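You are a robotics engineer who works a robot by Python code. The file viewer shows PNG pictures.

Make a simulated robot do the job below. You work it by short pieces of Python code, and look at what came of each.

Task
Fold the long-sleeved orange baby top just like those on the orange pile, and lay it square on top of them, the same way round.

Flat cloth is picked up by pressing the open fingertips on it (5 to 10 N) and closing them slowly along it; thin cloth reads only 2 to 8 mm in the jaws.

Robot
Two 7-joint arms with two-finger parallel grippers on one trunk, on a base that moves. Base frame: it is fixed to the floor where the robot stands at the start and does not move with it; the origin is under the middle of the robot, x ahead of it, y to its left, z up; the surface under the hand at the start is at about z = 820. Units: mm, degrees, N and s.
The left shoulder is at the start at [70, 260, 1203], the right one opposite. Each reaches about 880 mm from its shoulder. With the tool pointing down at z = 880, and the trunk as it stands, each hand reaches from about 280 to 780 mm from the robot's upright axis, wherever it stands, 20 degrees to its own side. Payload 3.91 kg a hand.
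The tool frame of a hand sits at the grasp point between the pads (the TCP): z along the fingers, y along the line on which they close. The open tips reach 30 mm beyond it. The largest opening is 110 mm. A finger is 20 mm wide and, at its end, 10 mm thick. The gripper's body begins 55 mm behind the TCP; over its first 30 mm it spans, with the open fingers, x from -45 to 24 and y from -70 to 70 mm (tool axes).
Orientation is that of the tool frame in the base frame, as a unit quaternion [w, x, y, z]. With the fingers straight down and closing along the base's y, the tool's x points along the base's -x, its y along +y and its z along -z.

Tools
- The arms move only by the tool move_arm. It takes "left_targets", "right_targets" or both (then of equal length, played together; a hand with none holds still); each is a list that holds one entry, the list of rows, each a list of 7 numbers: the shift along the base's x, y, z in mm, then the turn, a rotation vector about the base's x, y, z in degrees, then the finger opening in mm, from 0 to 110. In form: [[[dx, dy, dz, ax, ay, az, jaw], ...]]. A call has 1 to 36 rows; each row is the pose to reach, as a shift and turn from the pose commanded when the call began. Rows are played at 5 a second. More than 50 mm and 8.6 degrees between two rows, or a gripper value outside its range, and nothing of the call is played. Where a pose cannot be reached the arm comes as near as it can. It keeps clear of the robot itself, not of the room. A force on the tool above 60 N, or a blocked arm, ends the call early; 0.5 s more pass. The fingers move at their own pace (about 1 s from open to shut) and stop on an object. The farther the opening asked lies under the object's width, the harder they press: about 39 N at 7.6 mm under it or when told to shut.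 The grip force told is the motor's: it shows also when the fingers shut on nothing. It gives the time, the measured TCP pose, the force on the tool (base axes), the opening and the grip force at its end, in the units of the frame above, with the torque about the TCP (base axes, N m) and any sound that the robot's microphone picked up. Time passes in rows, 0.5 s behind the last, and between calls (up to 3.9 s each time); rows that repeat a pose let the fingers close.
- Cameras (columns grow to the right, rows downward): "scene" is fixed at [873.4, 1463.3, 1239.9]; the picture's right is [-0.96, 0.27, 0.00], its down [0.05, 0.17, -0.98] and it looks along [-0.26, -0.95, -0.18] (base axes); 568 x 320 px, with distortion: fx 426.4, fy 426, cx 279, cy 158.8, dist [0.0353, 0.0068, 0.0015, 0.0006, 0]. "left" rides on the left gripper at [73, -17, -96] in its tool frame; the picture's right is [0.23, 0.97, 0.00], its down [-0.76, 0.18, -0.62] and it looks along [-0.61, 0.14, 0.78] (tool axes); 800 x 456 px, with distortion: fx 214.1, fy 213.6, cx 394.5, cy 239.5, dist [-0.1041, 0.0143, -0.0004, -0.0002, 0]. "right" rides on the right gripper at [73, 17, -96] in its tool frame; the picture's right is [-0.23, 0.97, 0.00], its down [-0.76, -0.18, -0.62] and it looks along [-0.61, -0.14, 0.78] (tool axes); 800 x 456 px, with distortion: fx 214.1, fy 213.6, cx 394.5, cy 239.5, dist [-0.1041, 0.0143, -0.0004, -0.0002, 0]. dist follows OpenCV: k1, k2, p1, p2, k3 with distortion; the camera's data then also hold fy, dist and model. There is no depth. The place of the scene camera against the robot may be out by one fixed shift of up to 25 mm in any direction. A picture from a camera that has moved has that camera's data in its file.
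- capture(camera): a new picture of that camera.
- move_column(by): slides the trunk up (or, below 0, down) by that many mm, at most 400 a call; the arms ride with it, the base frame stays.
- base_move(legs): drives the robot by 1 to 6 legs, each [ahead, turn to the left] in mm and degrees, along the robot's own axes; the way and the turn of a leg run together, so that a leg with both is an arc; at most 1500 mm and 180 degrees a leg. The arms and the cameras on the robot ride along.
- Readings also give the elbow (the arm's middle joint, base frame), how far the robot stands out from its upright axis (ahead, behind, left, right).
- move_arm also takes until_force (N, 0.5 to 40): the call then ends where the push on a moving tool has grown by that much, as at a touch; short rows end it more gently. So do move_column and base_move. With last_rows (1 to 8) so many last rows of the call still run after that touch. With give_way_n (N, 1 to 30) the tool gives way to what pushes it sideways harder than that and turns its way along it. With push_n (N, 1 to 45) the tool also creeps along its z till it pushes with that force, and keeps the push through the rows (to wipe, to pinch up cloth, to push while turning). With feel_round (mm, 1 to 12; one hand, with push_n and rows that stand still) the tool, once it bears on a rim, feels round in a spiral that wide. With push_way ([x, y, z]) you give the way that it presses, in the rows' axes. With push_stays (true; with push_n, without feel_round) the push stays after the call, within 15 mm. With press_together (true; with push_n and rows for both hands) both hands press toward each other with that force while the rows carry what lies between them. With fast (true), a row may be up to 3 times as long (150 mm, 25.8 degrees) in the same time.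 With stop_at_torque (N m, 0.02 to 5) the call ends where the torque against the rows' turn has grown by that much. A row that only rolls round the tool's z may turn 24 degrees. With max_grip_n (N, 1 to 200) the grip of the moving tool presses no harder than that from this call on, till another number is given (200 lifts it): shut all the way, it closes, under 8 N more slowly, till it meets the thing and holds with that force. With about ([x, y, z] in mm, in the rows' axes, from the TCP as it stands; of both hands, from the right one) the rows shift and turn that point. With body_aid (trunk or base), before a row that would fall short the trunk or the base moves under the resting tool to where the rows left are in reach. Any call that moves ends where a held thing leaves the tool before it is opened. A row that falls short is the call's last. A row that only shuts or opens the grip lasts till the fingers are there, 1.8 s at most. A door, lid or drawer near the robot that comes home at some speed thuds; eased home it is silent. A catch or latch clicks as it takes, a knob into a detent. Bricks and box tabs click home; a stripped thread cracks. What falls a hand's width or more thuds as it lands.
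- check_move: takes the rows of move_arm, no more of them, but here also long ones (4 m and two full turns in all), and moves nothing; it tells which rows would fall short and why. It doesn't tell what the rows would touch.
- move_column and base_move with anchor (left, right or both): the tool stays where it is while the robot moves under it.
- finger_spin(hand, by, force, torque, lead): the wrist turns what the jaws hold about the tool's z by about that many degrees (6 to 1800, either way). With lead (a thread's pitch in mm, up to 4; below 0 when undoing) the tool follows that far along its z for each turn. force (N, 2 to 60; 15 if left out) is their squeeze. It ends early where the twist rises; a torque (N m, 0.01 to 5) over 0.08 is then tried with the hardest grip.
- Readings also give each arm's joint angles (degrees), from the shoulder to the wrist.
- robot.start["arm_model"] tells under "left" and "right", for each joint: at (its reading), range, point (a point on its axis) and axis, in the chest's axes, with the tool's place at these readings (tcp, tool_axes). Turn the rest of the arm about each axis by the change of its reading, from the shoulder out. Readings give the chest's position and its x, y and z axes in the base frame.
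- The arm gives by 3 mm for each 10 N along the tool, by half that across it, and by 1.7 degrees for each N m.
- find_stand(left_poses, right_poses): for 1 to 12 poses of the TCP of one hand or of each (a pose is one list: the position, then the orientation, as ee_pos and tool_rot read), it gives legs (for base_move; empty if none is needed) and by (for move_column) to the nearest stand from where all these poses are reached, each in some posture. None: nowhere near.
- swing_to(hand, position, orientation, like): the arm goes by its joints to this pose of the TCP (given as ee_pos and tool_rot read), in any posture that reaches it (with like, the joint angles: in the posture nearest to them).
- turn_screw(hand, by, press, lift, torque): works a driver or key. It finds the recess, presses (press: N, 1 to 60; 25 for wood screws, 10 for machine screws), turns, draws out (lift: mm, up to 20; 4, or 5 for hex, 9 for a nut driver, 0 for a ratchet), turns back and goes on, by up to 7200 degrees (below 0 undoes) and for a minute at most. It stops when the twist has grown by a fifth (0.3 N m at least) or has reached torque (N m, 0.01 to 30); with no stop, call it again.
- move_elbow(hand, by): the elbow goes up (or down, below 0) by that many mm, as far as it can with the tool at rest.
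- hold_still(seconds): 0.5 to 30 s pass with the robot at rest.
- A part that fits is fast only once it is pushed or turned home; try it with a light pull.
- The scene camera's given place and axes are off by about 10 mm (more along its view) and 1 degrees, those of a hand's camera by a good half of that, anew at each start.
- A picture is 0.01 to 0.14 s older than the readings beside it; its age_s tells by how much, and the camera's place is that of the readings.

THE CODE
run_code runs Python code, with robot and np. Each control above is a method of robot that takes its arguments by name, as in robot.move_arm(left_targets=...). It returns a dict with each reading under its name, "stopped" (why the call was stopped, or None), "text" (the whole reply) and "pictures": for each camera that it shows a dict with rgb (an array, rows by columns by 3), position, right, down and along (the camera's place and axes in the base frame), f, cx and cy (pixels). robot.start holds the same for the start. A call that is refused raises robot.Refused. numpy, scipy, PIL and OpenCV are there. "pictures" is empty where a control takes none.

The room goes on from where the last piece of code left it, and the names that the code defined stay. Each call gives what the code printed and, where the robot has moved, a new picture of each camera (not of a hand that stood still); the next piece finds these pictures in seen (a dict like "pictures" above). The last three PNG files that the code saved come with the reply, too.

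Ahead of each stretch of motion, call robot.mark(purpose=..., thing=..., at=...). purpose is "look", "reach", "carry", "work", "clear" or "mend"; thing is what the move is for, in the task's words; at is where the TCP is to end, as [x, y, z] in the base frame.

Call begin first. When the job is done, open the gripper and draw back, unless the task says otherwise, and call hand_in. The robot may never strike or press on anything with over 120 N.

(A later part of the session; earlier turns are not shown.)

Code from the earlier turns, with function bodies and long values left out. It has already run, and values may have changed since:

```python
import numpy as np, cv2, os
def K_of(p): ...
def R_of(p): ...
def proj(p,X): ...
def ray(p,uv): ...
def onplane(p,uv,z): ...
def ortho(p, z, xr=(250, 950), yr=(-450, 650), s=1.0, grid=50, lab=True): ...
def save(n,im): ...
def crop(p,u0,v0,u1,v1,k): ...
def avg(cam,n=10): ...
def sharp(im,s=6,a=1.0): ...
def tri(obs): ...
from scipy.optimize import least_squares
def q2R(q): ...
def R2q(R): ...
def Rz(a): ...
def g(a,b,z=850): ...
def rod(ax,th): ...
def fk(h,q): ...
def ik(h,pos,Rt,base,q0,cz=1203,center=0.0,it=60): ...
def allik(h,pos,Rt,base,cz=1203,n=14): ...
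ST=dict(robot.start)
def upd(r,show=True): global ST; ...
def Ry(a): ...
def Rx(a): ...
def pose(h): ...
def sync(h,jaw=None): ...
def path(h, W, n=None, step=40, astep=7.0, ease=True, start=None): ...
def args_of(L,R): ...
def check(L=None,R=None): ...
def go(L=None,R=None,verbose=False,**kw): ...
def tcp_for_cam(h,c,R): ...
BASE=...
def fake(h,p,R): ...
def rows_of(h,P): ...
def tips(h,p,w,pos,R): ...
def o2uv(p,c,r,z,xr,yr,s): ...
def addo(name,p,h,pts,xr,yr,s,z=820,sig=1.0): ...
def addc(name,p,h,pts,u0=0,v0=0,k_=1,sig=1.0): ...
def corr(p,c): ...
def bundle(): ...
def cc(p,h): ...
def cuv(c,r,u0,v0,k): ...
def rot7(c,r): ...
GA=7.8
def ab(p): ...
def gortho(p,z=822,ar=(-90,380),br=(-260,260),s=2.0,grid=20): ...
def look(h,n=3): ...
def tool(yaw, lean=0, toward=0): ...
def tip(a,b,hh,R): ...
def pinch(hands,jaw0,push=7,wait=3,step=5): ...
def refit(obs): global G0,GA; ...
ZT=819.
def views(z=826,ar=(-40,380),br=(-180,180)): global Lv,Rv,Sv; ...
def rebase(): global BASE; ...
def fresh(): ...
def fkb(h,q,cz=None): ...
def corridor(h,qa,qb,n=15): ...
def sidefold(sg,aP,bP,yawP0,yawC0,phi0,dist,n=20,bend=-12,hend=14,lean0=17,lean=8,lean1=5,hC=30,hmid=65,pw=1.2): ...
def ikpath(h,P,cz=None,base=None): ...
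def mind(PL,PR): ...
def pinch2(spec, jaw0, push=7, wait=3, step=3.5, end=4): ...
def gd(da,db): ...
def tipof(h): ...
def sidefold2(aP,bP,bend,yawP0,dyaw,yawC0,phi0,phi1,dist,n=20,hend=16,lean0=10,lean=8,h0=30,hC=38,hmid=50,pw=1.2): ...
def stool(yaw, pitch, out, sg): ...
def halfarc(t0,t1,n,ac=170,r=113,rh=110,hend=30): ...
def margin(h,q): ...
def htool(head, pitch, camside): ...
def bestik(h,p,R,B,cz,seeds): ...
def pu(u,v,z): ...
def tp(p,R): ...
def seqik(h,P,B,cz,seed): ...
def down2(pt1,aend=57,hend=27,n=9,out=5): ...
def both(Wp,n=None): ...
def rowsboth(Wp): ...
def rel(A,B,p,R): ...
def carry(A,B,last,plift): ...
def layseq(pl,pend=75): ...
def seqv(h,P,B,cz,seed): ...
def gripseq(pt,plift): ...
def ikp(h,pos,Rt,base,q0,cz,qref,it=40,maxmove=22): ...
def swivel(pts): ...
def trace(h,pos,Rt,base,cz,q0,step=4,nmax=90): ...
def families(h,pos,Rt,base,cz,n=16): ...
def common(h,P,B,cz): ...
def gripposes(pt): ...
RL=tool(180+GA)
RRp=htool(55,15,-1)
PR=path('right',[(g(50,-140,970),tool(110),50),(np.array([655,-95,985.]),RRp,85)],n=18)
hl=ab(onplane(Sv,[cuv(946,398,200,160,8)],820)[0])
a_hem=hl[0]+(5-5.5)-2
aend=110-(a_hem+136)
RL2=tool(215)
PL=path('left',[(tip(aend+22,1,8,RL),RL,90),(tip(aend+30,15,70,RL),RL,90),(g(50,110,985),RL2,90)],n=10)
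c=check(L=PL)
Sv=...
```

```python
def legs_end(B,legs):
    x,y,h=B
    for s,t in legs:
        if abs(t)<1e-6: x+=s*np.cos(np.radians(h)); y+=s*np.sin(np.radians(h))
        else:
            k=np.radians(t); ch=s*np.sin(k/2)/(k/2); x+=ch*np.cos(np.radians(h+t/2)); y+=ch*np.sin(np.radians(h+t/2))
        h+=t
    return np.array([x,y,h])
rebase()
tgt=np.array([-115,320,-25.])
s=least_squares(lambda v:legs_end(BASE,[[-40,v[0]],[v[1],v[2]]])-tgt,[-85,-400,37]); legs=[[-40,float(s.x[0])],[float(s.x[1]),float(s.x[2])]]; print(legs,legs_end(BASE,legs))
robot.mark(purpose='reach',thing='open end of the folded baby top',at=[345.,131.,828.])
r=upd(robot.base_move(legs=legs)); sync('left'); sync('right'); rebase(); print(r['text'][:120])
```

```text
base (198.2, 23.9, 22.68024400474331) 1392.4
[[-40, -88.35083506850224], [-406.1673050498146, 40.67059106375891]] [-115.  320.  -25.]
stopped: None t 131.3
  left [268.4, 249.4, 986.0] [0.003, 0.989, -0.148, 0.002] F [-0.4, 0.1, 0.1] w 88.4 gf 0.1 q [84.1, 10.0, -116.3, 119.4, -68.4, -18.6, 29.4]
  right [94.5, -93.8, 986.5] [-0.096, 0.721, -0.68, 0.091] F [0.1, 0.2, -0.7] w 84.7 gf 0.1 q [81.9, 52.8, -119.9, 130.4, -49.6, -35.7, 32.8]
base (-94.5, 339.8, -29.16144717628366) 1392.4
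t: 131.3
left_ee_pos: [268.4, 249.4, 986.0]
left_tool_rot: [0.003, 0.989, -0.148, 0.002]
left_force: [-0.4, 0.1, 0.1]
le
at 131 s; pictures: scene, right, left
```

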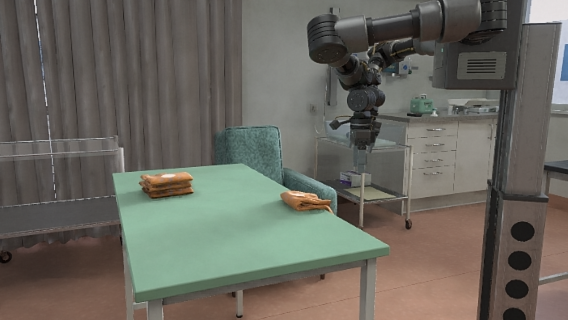

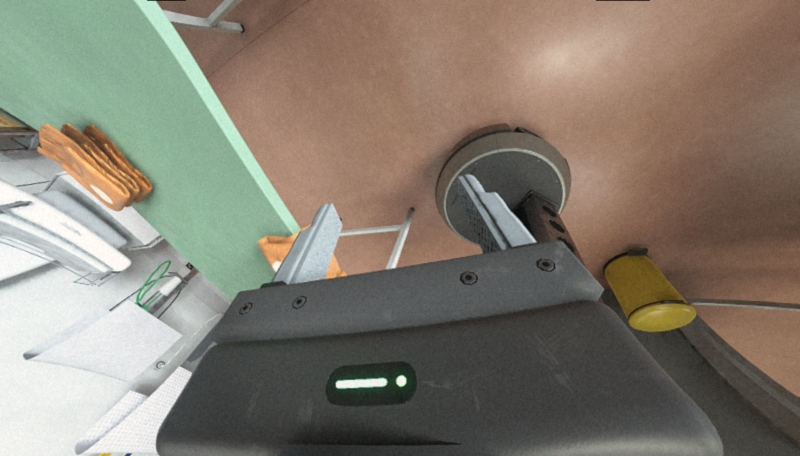

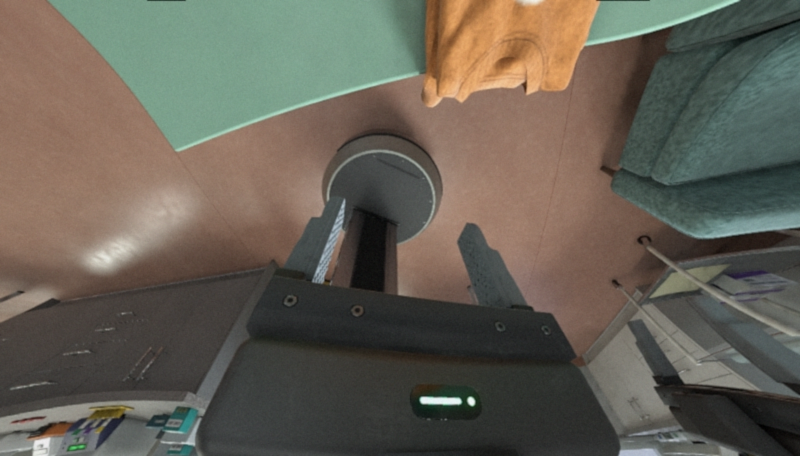

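```python
CZ=ST['chest position'][2]
RG=htool(GA+1,88,-1); RLo=tool(262,28,-88)
PR=path('right',[(np.array([185,30,915.]),htool(GA+1,45,-1),100),(tip(-172,2,-8,RG),RG,110)],n=18)
PL=path('left',[(np.array([330,345,965.]),RLo,60)],n=18)
print(ikpath('right',PR),ikpath('left',PL)); c=check(L=PL,R=PR)
if 'short' not in c['text']:
    r=go(L=PL,R=PR); Sv=look('scene',4); Lv=look('left'); Rv=look('right')
    print(ST['right_elbow'])
    save('b.png',crop(Sv,250,160,390,250,8))
```

```text
([0.0, 0.0, 0.0, 0.0, 0.0, 0.0, 0.0, 0.0, 0.0, 0.0, 0.0, 0.0, 0.0, 0.0, 0.0, 0.0, 0.0, 0.0], array([  16,    9, -104,   49,   66,    8,  -36])) ([0.0, 0.0, 0.0, 0.0, 0.0, 0.0, 0.0, 0.0, 0.0, 0.0, 0.0, 0.0, 0.0, 0.0, 0.0, 0.0, 0.0, 0.0], array([  63,   54, -106,  128,  -33,  -35,   70]))
every row is in reach
stopped: None t 135.2
  left [331.0, 344.3, 964.6] [0.187, 0.733, 0.636, -0.153] F [-0.1, -0.5, -0.2] w 61.5 gf 0.1 q [63.6, 54.4, -106.3, 127.7, -33.3, -34.4, 69.7]
  right [250.7, 124.6, 811.5] [-0.515, 0.533, -0.483, 0.467] F [-0.1, -0.4, -1.0] w 107.6 gf 0.1 q [15.7, 8.5, -104.4, 48.8, 66.0, 7.4, -36.2]
[-89.0, 8.0, 1026.0]
at 135 s; pictures: scene, right, left, b.png
```

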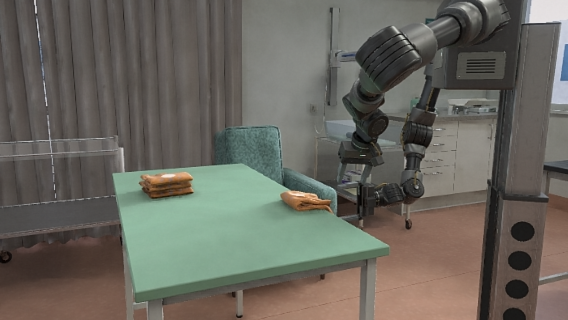

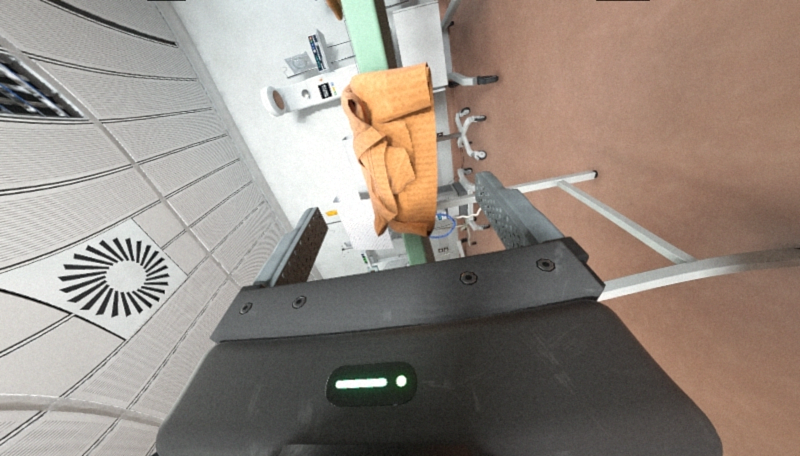

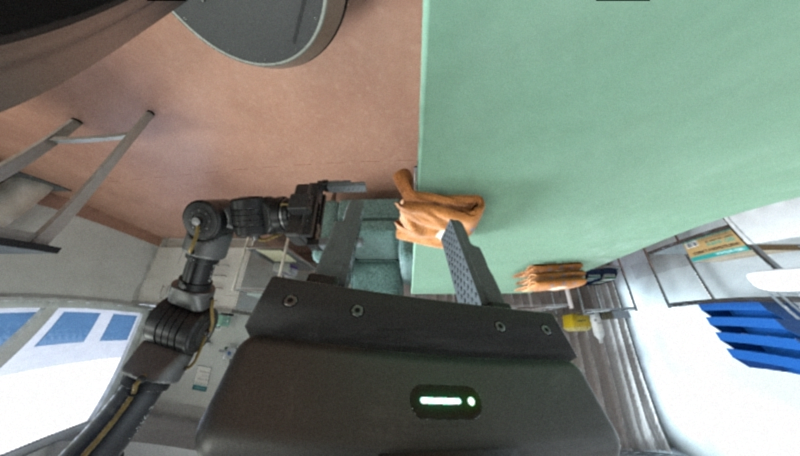

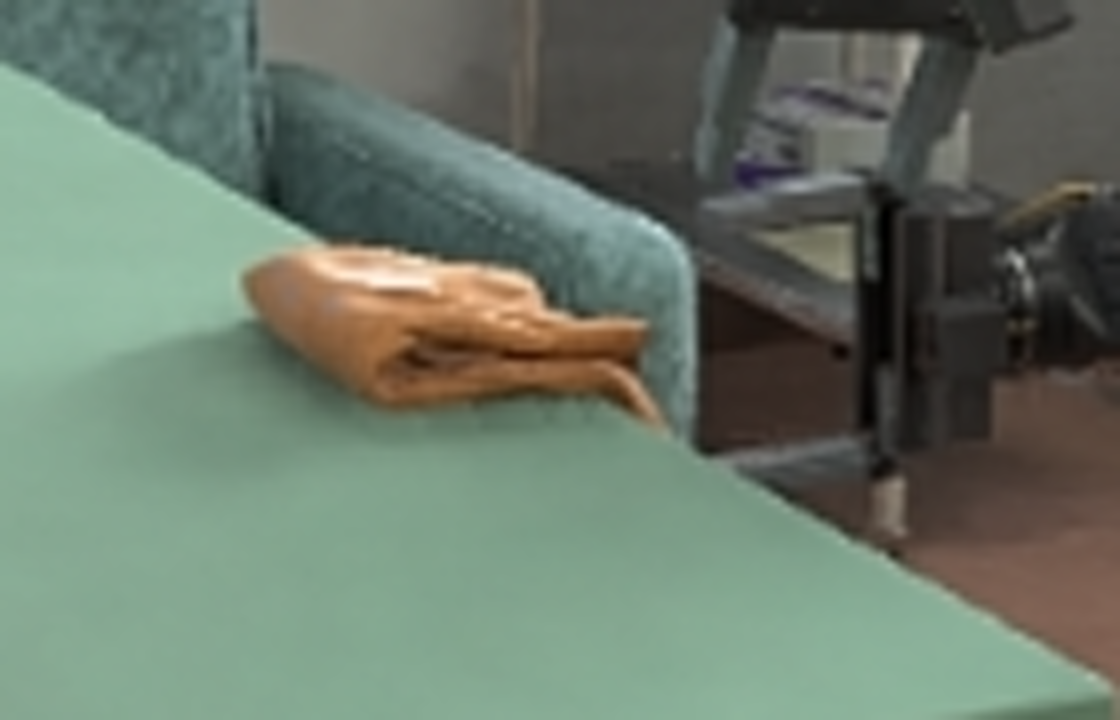

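```python
im=sharp(crop(Rv,320,45,470,265,6),7,0.6); save('a.png',cv2.rotate(im,cv2.ROTATE_90_CLOCKWISE))
save('c.png',sharp(crop(Lv,370,150,500,260,8),8,0.6))
def abz(X): X=np.atleast_2d(X); return np.c_[ab(X),X[:,2]-ZT].round(0)
def onb(p,uv,b):
    D=ray(p,uv); o=np.array(p['position']); n=np.r_[gd(0,1),0]; t=((g(0,b)-o)@n)/(D@n); return o+D*t[:,None]
def ona(p,uv,a):
    D=ray(p,uv); o=np.array(p['position']); n=np.r_[gd(1,0),0]; t=((g(a,0)-o)@n)/(D@n); return o+D*t[:,None]
print('left hem corner',abz(tri([(Rv,(434,234)),(Lv,(403,170))])[0]),tri([(Rv,(434,234)),(Lv,(403,170))])[1])
for a in (-95,-105,-115): print(a,abz(ona(Rv,[(428,63),(432,107),(437,150),(437,200),(434,234)],a)).tolist())
print('edge',abz(onplane(Lv,[(422,5),(420,100),(418,185),(412,290)],ZT-0.5)))
print('edge R',abz(onplane(Rv,[(341,3),(359,70),(403,236)],ZT-0.5)))
```

```text
left hem corner [[-105.   87.  -35.]] [array([-2.4, -1.9]), array([-1.1, -2. ])]
-95 [[-95.0, -72.0, -55.0], [-95.0, -39.0, -53.0], [-95.0, -2.0, -53.0], [-95.0, 52.0, -47.0], [-95.0, 98.0, -38.0]]
-105 [[-105.0, -72.0, -53.0], [-105.0, -41.0, -52.0], [-105.0, -5.0, -51.0], [-105.0, 46.0, -46.0], [-105.0, 90.0, -38.0]]
-115 [[-115.0, -72.0, -51.0], [-115.0, -42.0, -50.0], [-115.0, -8.0, -50.0], [-115.0, 40.0, -44.0], [-115.0, 82.0, -37.0]]
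edge [[ -95.  285.   -0.]
 [ -91.  215.   -0.]
 [ -82.   90.   -0.]
 [ -39. -694.   -0.]]
edge R [[ -90. -124.   -0.]
 [ -91.  -79.   -0.]
 [ -91.   95.   -0.]]
at 135 s; pictures: a.png, c.png
```

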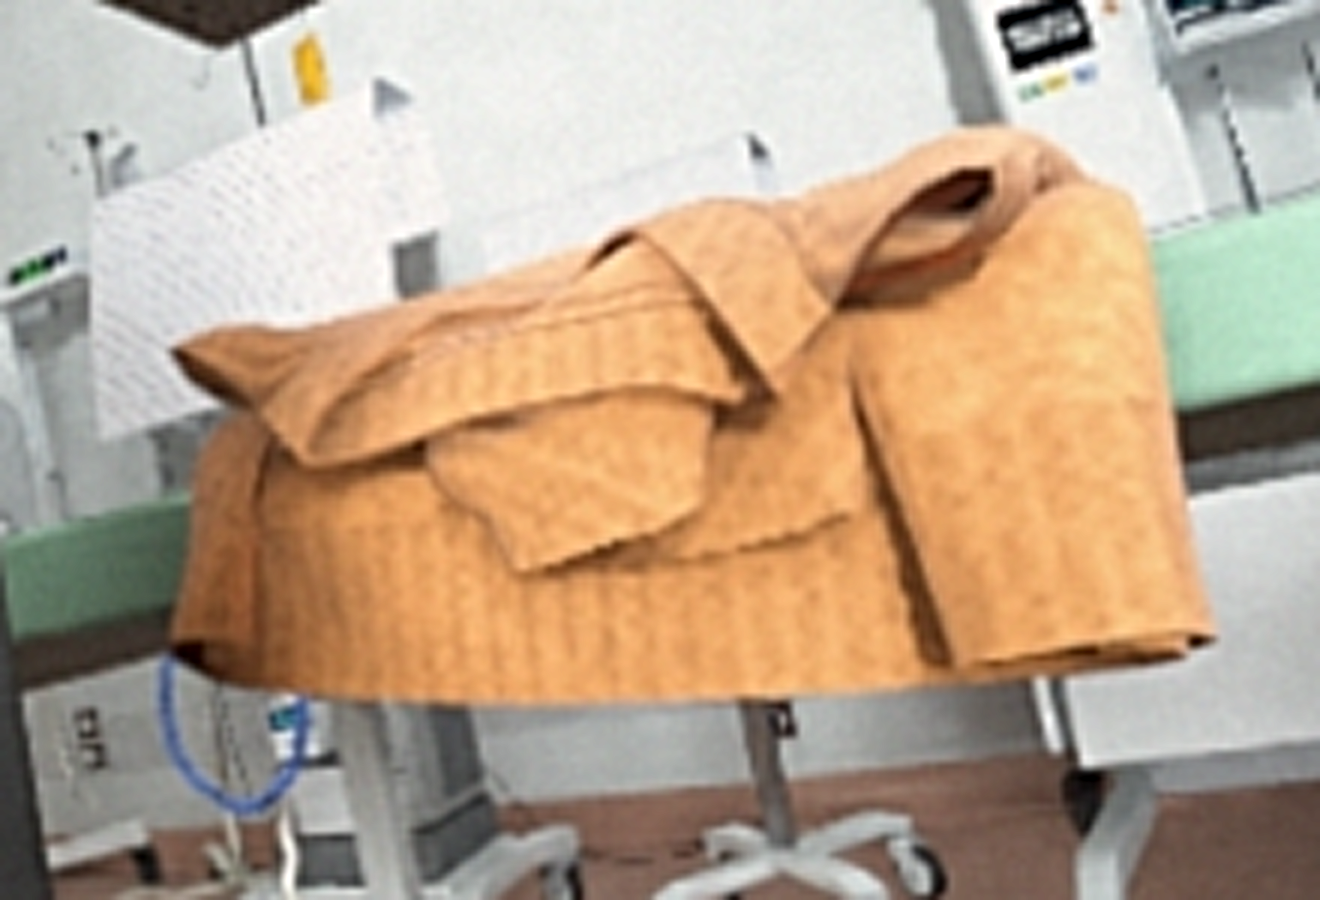

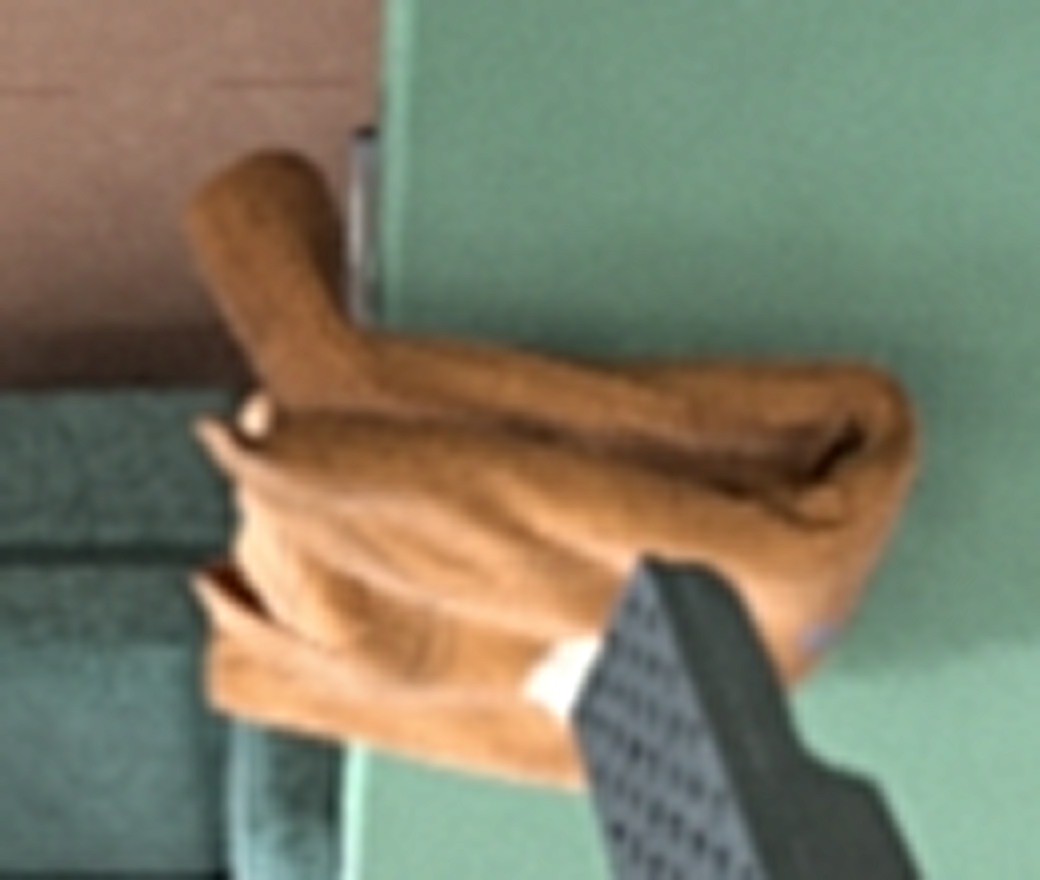

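```python
def lowtip(a,b,hh,pt,jaw,head=None):
    R=htool(GA+1 if head is None else head,pt,-1)
    return (g(a,b,ZT+hh)-R.apply([0,jaw/2,30]),R,jaw)   # +y finger is the lower one
print(htool(GA+1,90,-1).apply([0,1,0]).round(2))
def scoop(pt):
    return [lowtip(-125,2,-85,pt-20,80),lowtip(-95,2,-80,pt,80),lowtip(-76,2,-60,pt,80),lowtip(-80,2,-42,pt,80),lowtip(-94,2,-30,pt,80),lowtip(-88,2,-4,pt,80),lowtip(-85,2,-1,(pt+90)/2,75),lowtip(-81,2,2,90,65),lowtip(-81,2,2,90,15)]
def simcol(h,cz0,cz1):
    q=np.array(ST[h+'_joint angles']); p,R=pose(h); w=0
    for cz in np.linspace(cz0,cz1,12): q,e,el=ik(h,p,R,BASE,q,cz); w=max(w,e)
    return q,w,el
for cz in (1200,1140,1080,1020):
    q,w,el=simcol('right',CZ,cz); print(cz,'R',q,w,'L',simcol('left',CZ,cz))
    for pt in (135,145):
        qq=q; out=[]
        for p,R,j in path('right',scoop(pt),n=30):
            qq,e,el=ik('right',p,R,BASE,qq,cz); out.append((e,margin('right',qq)))
        print('   ',pt,max(o[0] for o in out),min(o[1] for o in out),qq,el)
```

```text
[-0.  0. -1.]
1200 R [  30   24 -111  108   69  -16  -69] 0 L (array([ 125,   44, -145,  142,  -27,  -13,  100]), 20.3, array([ 432,  632, 1340]))
    135 0.0 2 [  35   18 -102   97   59  -20  -61] [-24 -97 892]
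    145 20.6 2 [ -4   2 -35 101   0  -7 -90] [-157   82  820]
1140 R [  33   25 -110  120   71  -22  -79] 0 L (array([ 138,   44, -145,  142,  -28,    0,  106]), 26.3, array([ 399,  646, 1335]))
    135 0.0 2 [  38   19 -100  109   59  -27  -68] [ -15 -113  846]
    145 0.0 2 [ 37  19 -99 109  58 -27 -68] [ -20 -111  842]
1080 R [  35   25 -107  131   75  -29  -90] 0 L (array([ 150,   43, -145,  142,  -29,   11,  112]), 26.3, array([ 356,  665, 1320]))
    135 0.0 2 [ 42  19 -99 118  61 -35 -74] [   4 -122  803]
    145 0.0 2 [ 40  19 -96 118  59 -35 -75] [  -4 -119  796]
1020 R [  35   21 -101  142   79  -37 -105] 0 L (array([ 162,   42, -145,  142,  -29,   19,  117]), 26.1, array([ 309,  688, 1291]))
    135 0.0 3 [ 48  17 -99 126  68 -45 -81] [  37 -127  769]
    145 0.0 2 [ 45  18 -95 126  64 -44 -82] [  25 -122  757]
at 135 s; pictures: none, as the robot has not moved
```

```python
RLo=tool(262,12,-88); PL=path('left',[(np.array([345,300,975.]),RLo,60)],n=5)
q,e,el=ik('left',PL[-1][0],RLo,BASE,ST['left_joint angles'],CZ); w=0
for cz in np.linspace(CZ,1140,12): q,e,el=ik('left',PL[-1][0],RLo,BASE,q,cz); w=max(w,e)
print(w,q)
if w<1:
    r=go(L=PL)
    r=upd(robot.move_column(by=-250,anchor='both')); sync('left'); sync('right'); rebase(); CZ=ST['chest position'][2]
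    S1=[lowtip(-135,2,-80,120,90),lowtip(-98,2,-84,143,80),lowtip(-78,2,-62,145,80)]
    PR=path('right',S1,n=13); c=check(R=PR)
```

```text
0 [112  37 -96 138 -73   9 124]
stopped: None t 137.3
  left [345.3, 299.0, 974.7] [0.083, 0.751, 0.652, -0.067] F [0.2, -0.2, -0.3] w 61.5 gf 0.1 q [77.5, 34.7, -110.2, 121.0, -58.8, -27.5, 100.1]
  right [251.0, 124.5, 811.6] [-0.515, 0.533, -0.483, 0.467] F [-0.3, -0.3, -1.1] w 107.6 gf 0.0 q [15.8, 8.6, -104.4, 49.0, 65.9, 7.3, -36.3]
stopped: None t 141.4
  left [345.2, 298.4, 975.0] [0.083, 0.751, 0.652, -0.067] F [0.1, -0.3, 0.0] w 61.5 gf 0.1 q [112.5, 36.7, -97.6, 138.1, -71.4, 7.9, 124.5]
  right [252.0, 124.0, 812.0] [-0.515, 0.533, -0.484, 0.466] F [-0.1, 0.0, -0.9] w 107.6 gf 0.2 q [33.0, 25.2, -110.5, 119.8, 71.8, -22.5, -78.7]
base (-93.4, 338.6, -29.156443863338332) 1143.0
every row is in reach
at 141 s; pictures: scene, left
```

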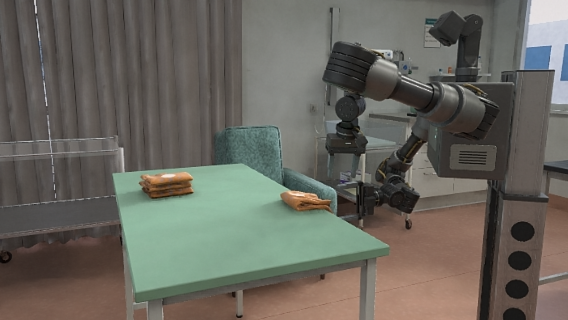

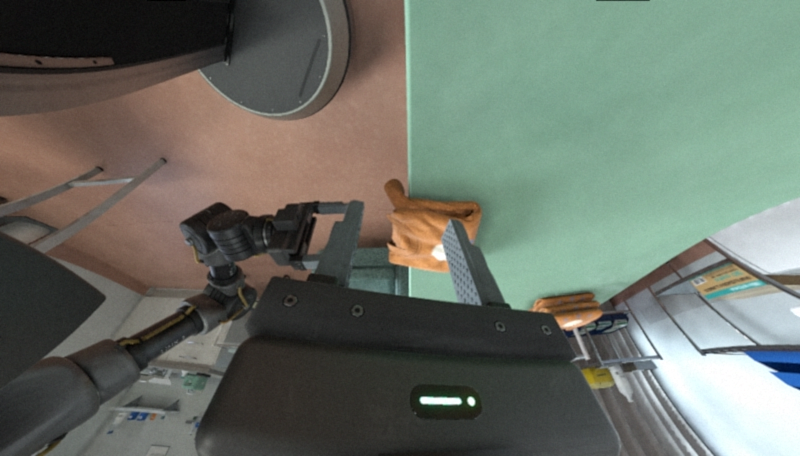

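```python
R6=Rv
S1=[lowtip(-135,2,-80,120,90),lowtip(-100,2,-85,143,80),lowtip(-82,2,-66,145,80)]
PR=path('right',S1,n=13)
r=go(R=PR); Rv=look('right'); Lv=look('left')
save('a.png',cv2.rotate(sharp(crop(Rv,330,0,560,270,4),5,0.6),cv2.ROTATE_90_CLOCKWISE))
save('c.png',sharp(crop(Lv,340,140,500,280,7),8,0.6))
```

```text
stopped: None t 146.1
  left [345.5, 298.4, 974.4] [0.083, 0.751, 0.652, -0.067] F [-0.3, -0.1, -0.2] w 61.5 gf 0.1 q [112.5, 36.7, -97.6, 138.0, -71.4, 7.8, 124.5]
  right [320.3, 130.5, 751.1] [0.707, -0.223, 0.202, -0.64] F [0.0, -0.4, -1.0] w 81.8 gf 0.1 q [13.4, -8.0, -32.0, 41.9, -17.2, 87.5, -105.3]
at 146 s; pictures: scene, right, a.png, c.png
```

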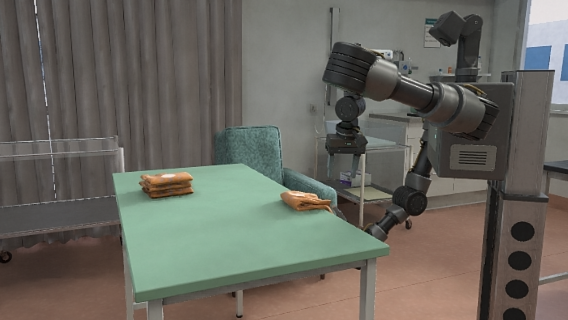

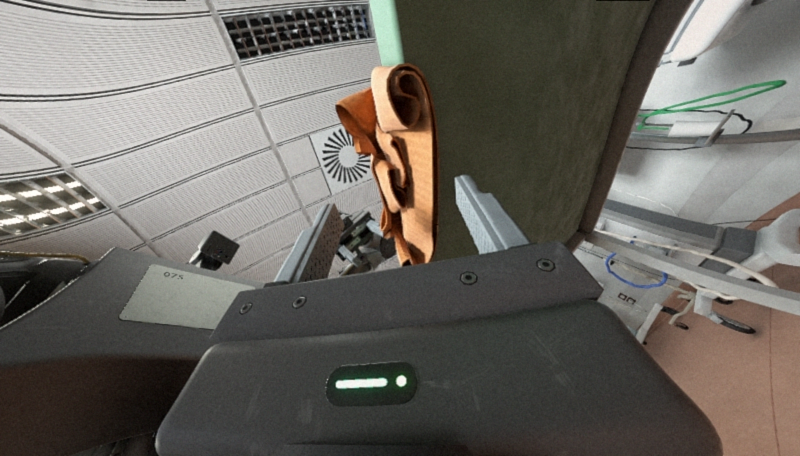

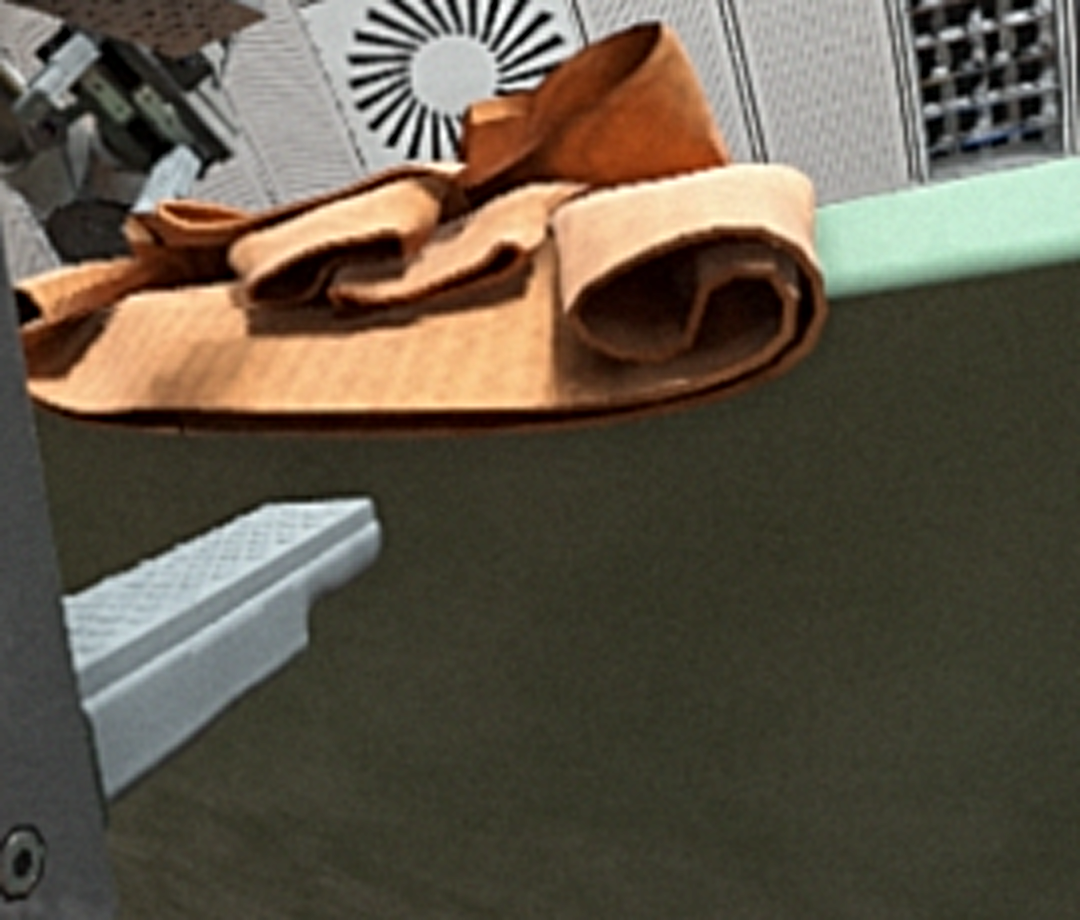

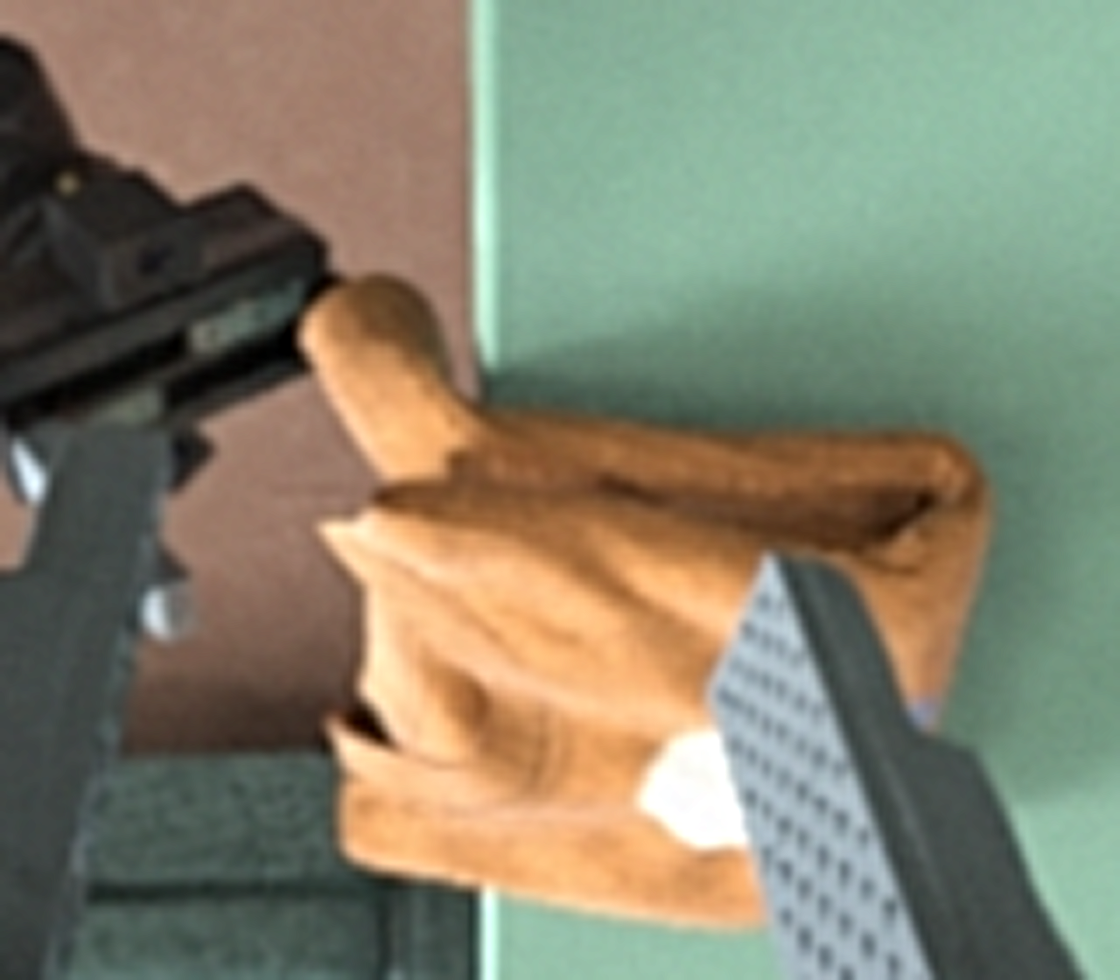

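```python
for b in (-10,2,14):
    # points of the hem edge in both views, cut with the plane b
    best=[]
    for p,pl_ in ((R6,[(435.5,125),(437,150),(437.5,175),(437,200)]),(Rv,[(437,140),(438.5,165),(438.5,190),(438,215),(437,240)])):
        pl_=np.array(pl_,float); t=np.linspace(0,len(pl_)-1,40); uv=np.c_[np.interp(t,range(len(pl_)),pl_[:,0]),np.interp(t,range(len(pl_)),pl_[:,1])]
        best.append(onb(p,uv,b))
    D=np.linalg.norm(best[0][:,None]-best[1][None],axis=2); i,j=np.unravel_index(D.argmin(),D.shape); print(b,abz(best[0][i]),D.min().round(1))
p,R=pose('right'); print('low tip',abz(p+R.apply([0,40.9,30])))
```

```text
-10 [[-87. -10. -55.]] 2.8
2 [[-84.   2. -55.]] 2.1
14 [[-84.  14. -54.]] 2.2
low tip [[-82.   2. -67.]]
at 146 s; pictures: none, as the robot has not moved
```

```python
S2=[lowtip(-75,2,-64,145,80),lowtip(-73,2,-53,145,80),lowtip(-77,2,-43,145,80),lowtip(-88,2,-37,145,80),lowtip(-95,2,-27,145,80),lowtip(-91,2,-14,145,80),lowtip(-89,2,-5,142,80)]
PR=path('right',S2,step=8,n=14)
for pt in np.linspace(142,91,11)[1:]:
    f=(142-pt)/51; PR.append(lowtip(-89+7*f,2,-5+6*f,pt,80-12*f))
c=check(R=PR); print(ikpath('right',PR))
if 'short' not in c['text']:
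    robot.mark(purpose='reach',thing='open end of the folded baby top',at=list(map(float,PR[-1][0])))
    r=go(R=PR); Rv=look('right'); Lv=look('left'); Sv=look('scene',4)
    save('a.png',cv2.rotate(sharp(crop(Rv,280,0,540,280,4),5,0.6),cv2.ROTATE_90_CLOCKWISE))
    save('b.png',crop(Sv,250,160,390,250,8))
    save('c.png',sharp(crop(Lv,340,140,500,280,7),8,0.6))
```

```text
right hand would fall short: row 11 (row 11: the arm would meet the robot's body; short by 8.0 mm and 0.0 degrees; another posture of the arm reaches the last pose; with body_aid the robot looks for a place from which the rows are in reach)
([0.0, 0.0, 0.0, 0.0, 0.0, 0.0, 0.0, 0.0, 0.0, 0.0, 0.0, 0.0, 0.0, 0.0, 0.0, 0.0, 0.0, 0.0, 0.0, 0.0, 0.0, 0.0, 0.0, 0.0], array([ -8,  -9, -22, 114, -15, -21, -96]))
at 146 s; pictures: scene
```

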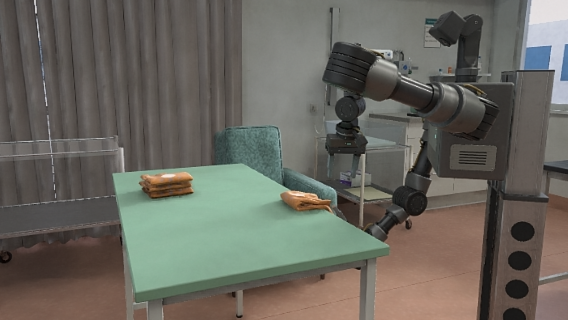

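```python
q=np.array(ST['right_joint angles']); p,R=pose('right'); print(ST['right_elbow'],swivel(fk('right',q)[2]))
f=trace('right',p,R,BASE,CZ,q,step=6)
for sw,qq in f[::3]: print(round(sw),qq.round(0).astype(int).tolist(),fkb('right',qq)[2][3].round(0))
```

```text
[-28.0, 83.0, 786.0] 0.8285776789522933
21 [29, -11, -45, 13, -53, 110, -142] [ 59.  66. 832.]
14 [24, -9, -38, 23, -49, 101, -137] [ 31.  62. 814.]
7 [19, -8, -33, 31, -41, 94, -128] [  5.  67. 801.]
3 [16, -8, -31, 38, -30, 90, -117] [-15.  75. 792.]
1 [14, -8, -32, 42, -17, 88, -105] [-27.  83. 787.]
0 [13, -8, -33, 43, -8, 87, -98] [-31.  88. 785.]
-1 [12, -9, -35, 43, 5, 87, -86] [-33.  96. 785.]
-2 [12, -11, -36, 41, 19, 88, -74] [-28. 105. 787.]
-5 [13, -13, -36, 37, 31, 90, -63] [-17. 115. 793.]
-9 [15, -16, -34, 31, 42, 94, -52] [  1. 127. 802.]
-16 [18, -20, -27, 22, 50, 101, -43] [ 25. 137. 816.]
at 146 s; pictures: none, as the robot has not moved
```

```python
def mkscoop(p1,p2,aout):
    S2=[lowtip(-75,2,-64,145,80),lowtip(-73,2,-53,145,80),lowtip(-77,2,-43,(145+p1)/2,80),lowtip(-87,2,-37,p1,80),lowtip(aout,2,-27,p1,80),lowtip(-90,2,-14,(p1+p2)/2,80),lowtip(-88,2,-5,p2,80)]
    PR=path('right',S2,step=8,n=14)
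    for pt in np.linspace(p2,91,11)[1:]:
        f=(p2-pt)/(p2-91); PR.append(lowtip(-88+6*f,2,-5+6*f,pt,80-12*f))
    return PR
for v in ((145,142,-91),(141,137,-92),(138,133,-92),(135,128,-92)):
    print(v); c=check(R=mkscoop(*v))
```

```text
(145, 142, -91)
right hand would fall short: row 11, 12, 13, 14, 15, 16, 17, 18, 19, 20, 21, 22, 23, 24 (row 11: the arm would meet the robot's body; short by 7.0 mm and 1.0 degrees; another posture of the arm reaches the last pose; with body_aid the robot looks for a place from which the rows are in reach)
(141, 137, -92)
right hand would fall short: row 8, 9, 10, 11, 12, 13, 14, 15, 16, 17, 18, 19, 20, 21, 22, 23, 24 (row 8: the arm would meet the robot's body; short by 6.0 mm and 0.0 degrees; another posture of the arm reaches the last pose; with body_aid the robot looks for a place from which the rows are in reach)
(138, 133, -92)
right hand would fall short: row 7, 8, 9, 10, 11, 12, 13, 14, 15, 16, 17, 18, 19, 20, 21, 22, 23, 24 (row 7: the arm would meet the robot's body; short by 8.0 mm and 2.0 degrees; another posture of the arm reaches the last pose; with body_aid the robot looks for a place from which the rows are in reach)
(135, 128, -92)
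right hand would fall short: row 6, 7, 8, 9, 10, 11, 12, 13, 14, 15, 16, 17, 18, 19, 20, 21, 22, 23, 24 (row 6: the arm would meet the robot's body; short by 8.0 mm and 3.0 degrees; another posture of the arm reaches the last pose; with body_aid the robot looks for a place from which the rows are in reach)
at 146 s; pictures: scene
```

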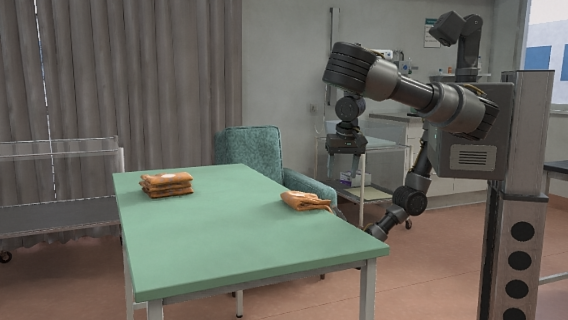

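```python
PR=mkscoop(145,142,-94)
def simrun(q,P,B,cz,every=4):
    out=[]
    for i,(p,R,j) in enumerate(P):
        q,e,el=ik('right',p,R,B,q,cz)
        if i%every==every-1 or e>1: out.append((i+1,e,q.tolist()))
    return out,q
q0=np.array(ST['right_joint angles']); p0,R0_=pose('right')
print('as is'); [print('  ',o) for o in simrun(q0,PR,BASE,CZ)[0]]
for k in (0,4):
    print('elbow',f[k][0]); [print('  ',o) for o in simrun(f[k][1],PR,BASE,CZ)[0]]
for dh in (12,20):
    q=q0
    for t in np.linspace(0,dh,10): q,e,el=ik('right',p0,R0_,(BASE[0],BASE[1],BASE[2]+t),q,CZ)
    print('turn',dh,q,e); [print('  ',o) for o in simrun(q,PR,(BASE[0],BASE[1],BASE[2]+dh),CZ)[0]]
```

```text
as is
   (4, 0.0, [13, -8, -31, 45, -18, 85, -105])
   (8, 0.0, [8, -6, -29, 57, -20, 77, -106])
   (12, 0.0, [4, -6, -26, 68, -21, 68, -105])
   (16, 0.0, [-2, -6, -22, 82, -21, 48, -102])
   (20, 0.0, [-9, -7, -20, 101, -19, 13, -98])
   (24, 0.0, [-8, -10, -21, 114, -16, -21, -96])
elbow 21.187919209763486
   (4, 0.0, [30, -12, -45, 14, -58, 109, -147])
   (8, 0.0, [28, -8, -45, 25, -78, 107, -166])
   (10, 5.4, [28, -8, -43, 27, -82, 105, -170])
   (11, 10.4, [28, -8, -42, 27, -82, 104, -170])
   (12, 15.6, [28, -8, -42, 27, -82, 104, -170])
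   (13, 18.8, [28, -9, -41, 27, -82, 103, -170])
   (14, 19.9, [28, -9, -41, 27, -82, 103, -170])
   (15, 35.4, [29, -10, -40, 24, -82, 102, -170])
   (16, 50.6, [30, -11, -40, 20, -82, 103, -170])
   (17, 64.7, [35, -14, -49, 10, -82, 113, -170])
   (18, 77.7, [37, -16, -49, 4, -82, 113, -170])
   (19, 91.5, [37, -16, -49, 4, -82, 113, -170])
   (20, 106.6, [37, -16, -49, 4, -82, 113, -170])
   (21, 122.4, [37, -16, -48, 4, -82, 113, -170])
   (22, 138.7, [37, -16, -48, 4, -82, 113, -170])
   (23, 155.4, [36, -16, -48, 4, -82, 113, -170])
   (24, 172.2, [36, -16, -48, 4, -82, 113, -170])
elbow 11.27327550745151
   (4, 0.0, [23, -9, -33, 28, -51, 95, -137])
   (8, 0.0, [18, -8, -24, 39, -67, 84, -148])
   (12, 0.0, [12, -14, 0, 46, -82, 60, -153])
   (16, 0.0, [-1, -21, 9, 74, -65, 37, -127])
   (20, 0.0, [-11, -21, -1, 100, -43, 9, -108])
   (24, 0.0, [-12, -21, -8, 114, -31, -23, -102])
turn 12 [   4   -3  -21   56  -17   83 -105] 0.0
   (4, 0.0, [4, -3, -20, 59, -17, 80, -105])
   (8, 0.0, [0, -2, -18, 69, -17, 75, -104])
   (12, 0.0, [-4, -3, -17, 78, -17, 66, -103])
   (16, 0.0, [-9, -3, -14, 91, -16, 48, -100])
   (20, 0.0, [-15, -5, -13, 109, -14, 15, -97])
   (24, 0.0, [-14, -7, -13, 122, -12, -21, -96])
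turn 20 [  -1   -1  -12   64  -18   82 -106] 0.0
   (4, 0.0, [-1, -1, -11, 66, -18, 79, -106])
   (8, 0.0, [-6, -1, -10, 75, -18, 75, -105])
   (12, 0.0, [-9, -2, -8, 84, -18, 66, -103])
   (16, 0.0, [-14, -4, -5, 95, -18, 49, -100])
   (20, 0.0, [-20, -6, -5, 113, -15, 16, -96])
   (24, 0.0, [-19, -9, -5, 127, -14, -19, -95])
at 146 s; pictures: none, as the robot has not moved
```

```python
r=upd(robot.base_move(legs=[[0,15]],anchor='both')); sync('left'); sync('right'); rebase(); CZ=ST['chest position'][2]
p,R=pose('right'); print('low tip',abz(p+R.apply([0,40.9,30])))
PR=mkscoop(145,142,-94); c=check(R=PR)
```

```text
stopped: None t 149.3
  left [344.9, 296.8, 974.2] [0.079, 0.751, 0.653, -0.066] F [0.2, -0.2, -0.3] w 61.5 gf 0.0 q [109.1, 19.3, -95.7, 121.3, -70.6, 9.9, 111.0]
  right [319.6, 128.9, 750.5] [0.705, -0.224, 0.2, -0.642] F [0.3, -0.5, -0.9] w 81.8 gf 0.0 q [2.1, -1.6, -18.0, 59.5, -15.5, 82.7, -104.5]
base (-93.6, 338.7, -14.300277449185588) 1142.6
low tip [[-82.   1. -67.]]
every row is in reach
at 149 s; pictures: scene
```

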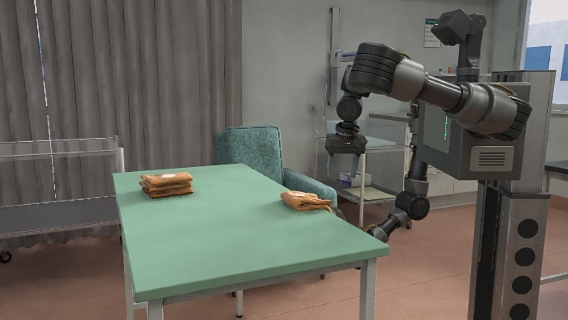

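```python
robot.mark(purpose='reach',thing='open end of the folded baby top',at=list(map(float,PR[-1][0])))
r=go(R=PR); Rv=look('right'); Lv=look('left'); Sv=look('scene',4)
p,R=pose('right'); print('low tip',abz(p+R.apply([0,ST['right_gripper_width']/2,30])),ST['right_elbow'])
save('a.png',cv2.rotate(sharp(crop(Rv,280,0,540,280,4),5,0.6),cv2.ROTATE_90_CLOCKWISE))
save('b.png',crop(Sv,250,160,390,250,8))
save('c.png',sharp(crop(Lv,340,140,500,280,7),8,0.6))
```

```text
stopped: None t 154.6
  left [344.9, 296.9, 974.2] [0.079, 0.751, 0.653, -0.066] F [-0.1, -0.2, -0.3] w 61.5 gf 0.0 q [109.0, 19.3, -95.7, 121.3, -70.6, 9.9, 111.0]
  right [339.4, 131.6, 853.1] [0.529, -0.52, 0.472, -0.477] F [-0.4, -0.3, -0.8] w 68.7 gf 0.3 q [-16.0, -7.1, -11.0, 124.3, -12.0, -20.3, -95.3]
low tip [[-83.   2.   0.]] [-149.0, 139.0, 774.0]
at 155 s; pictures: scene, right, a.png, b.png, c.png
```

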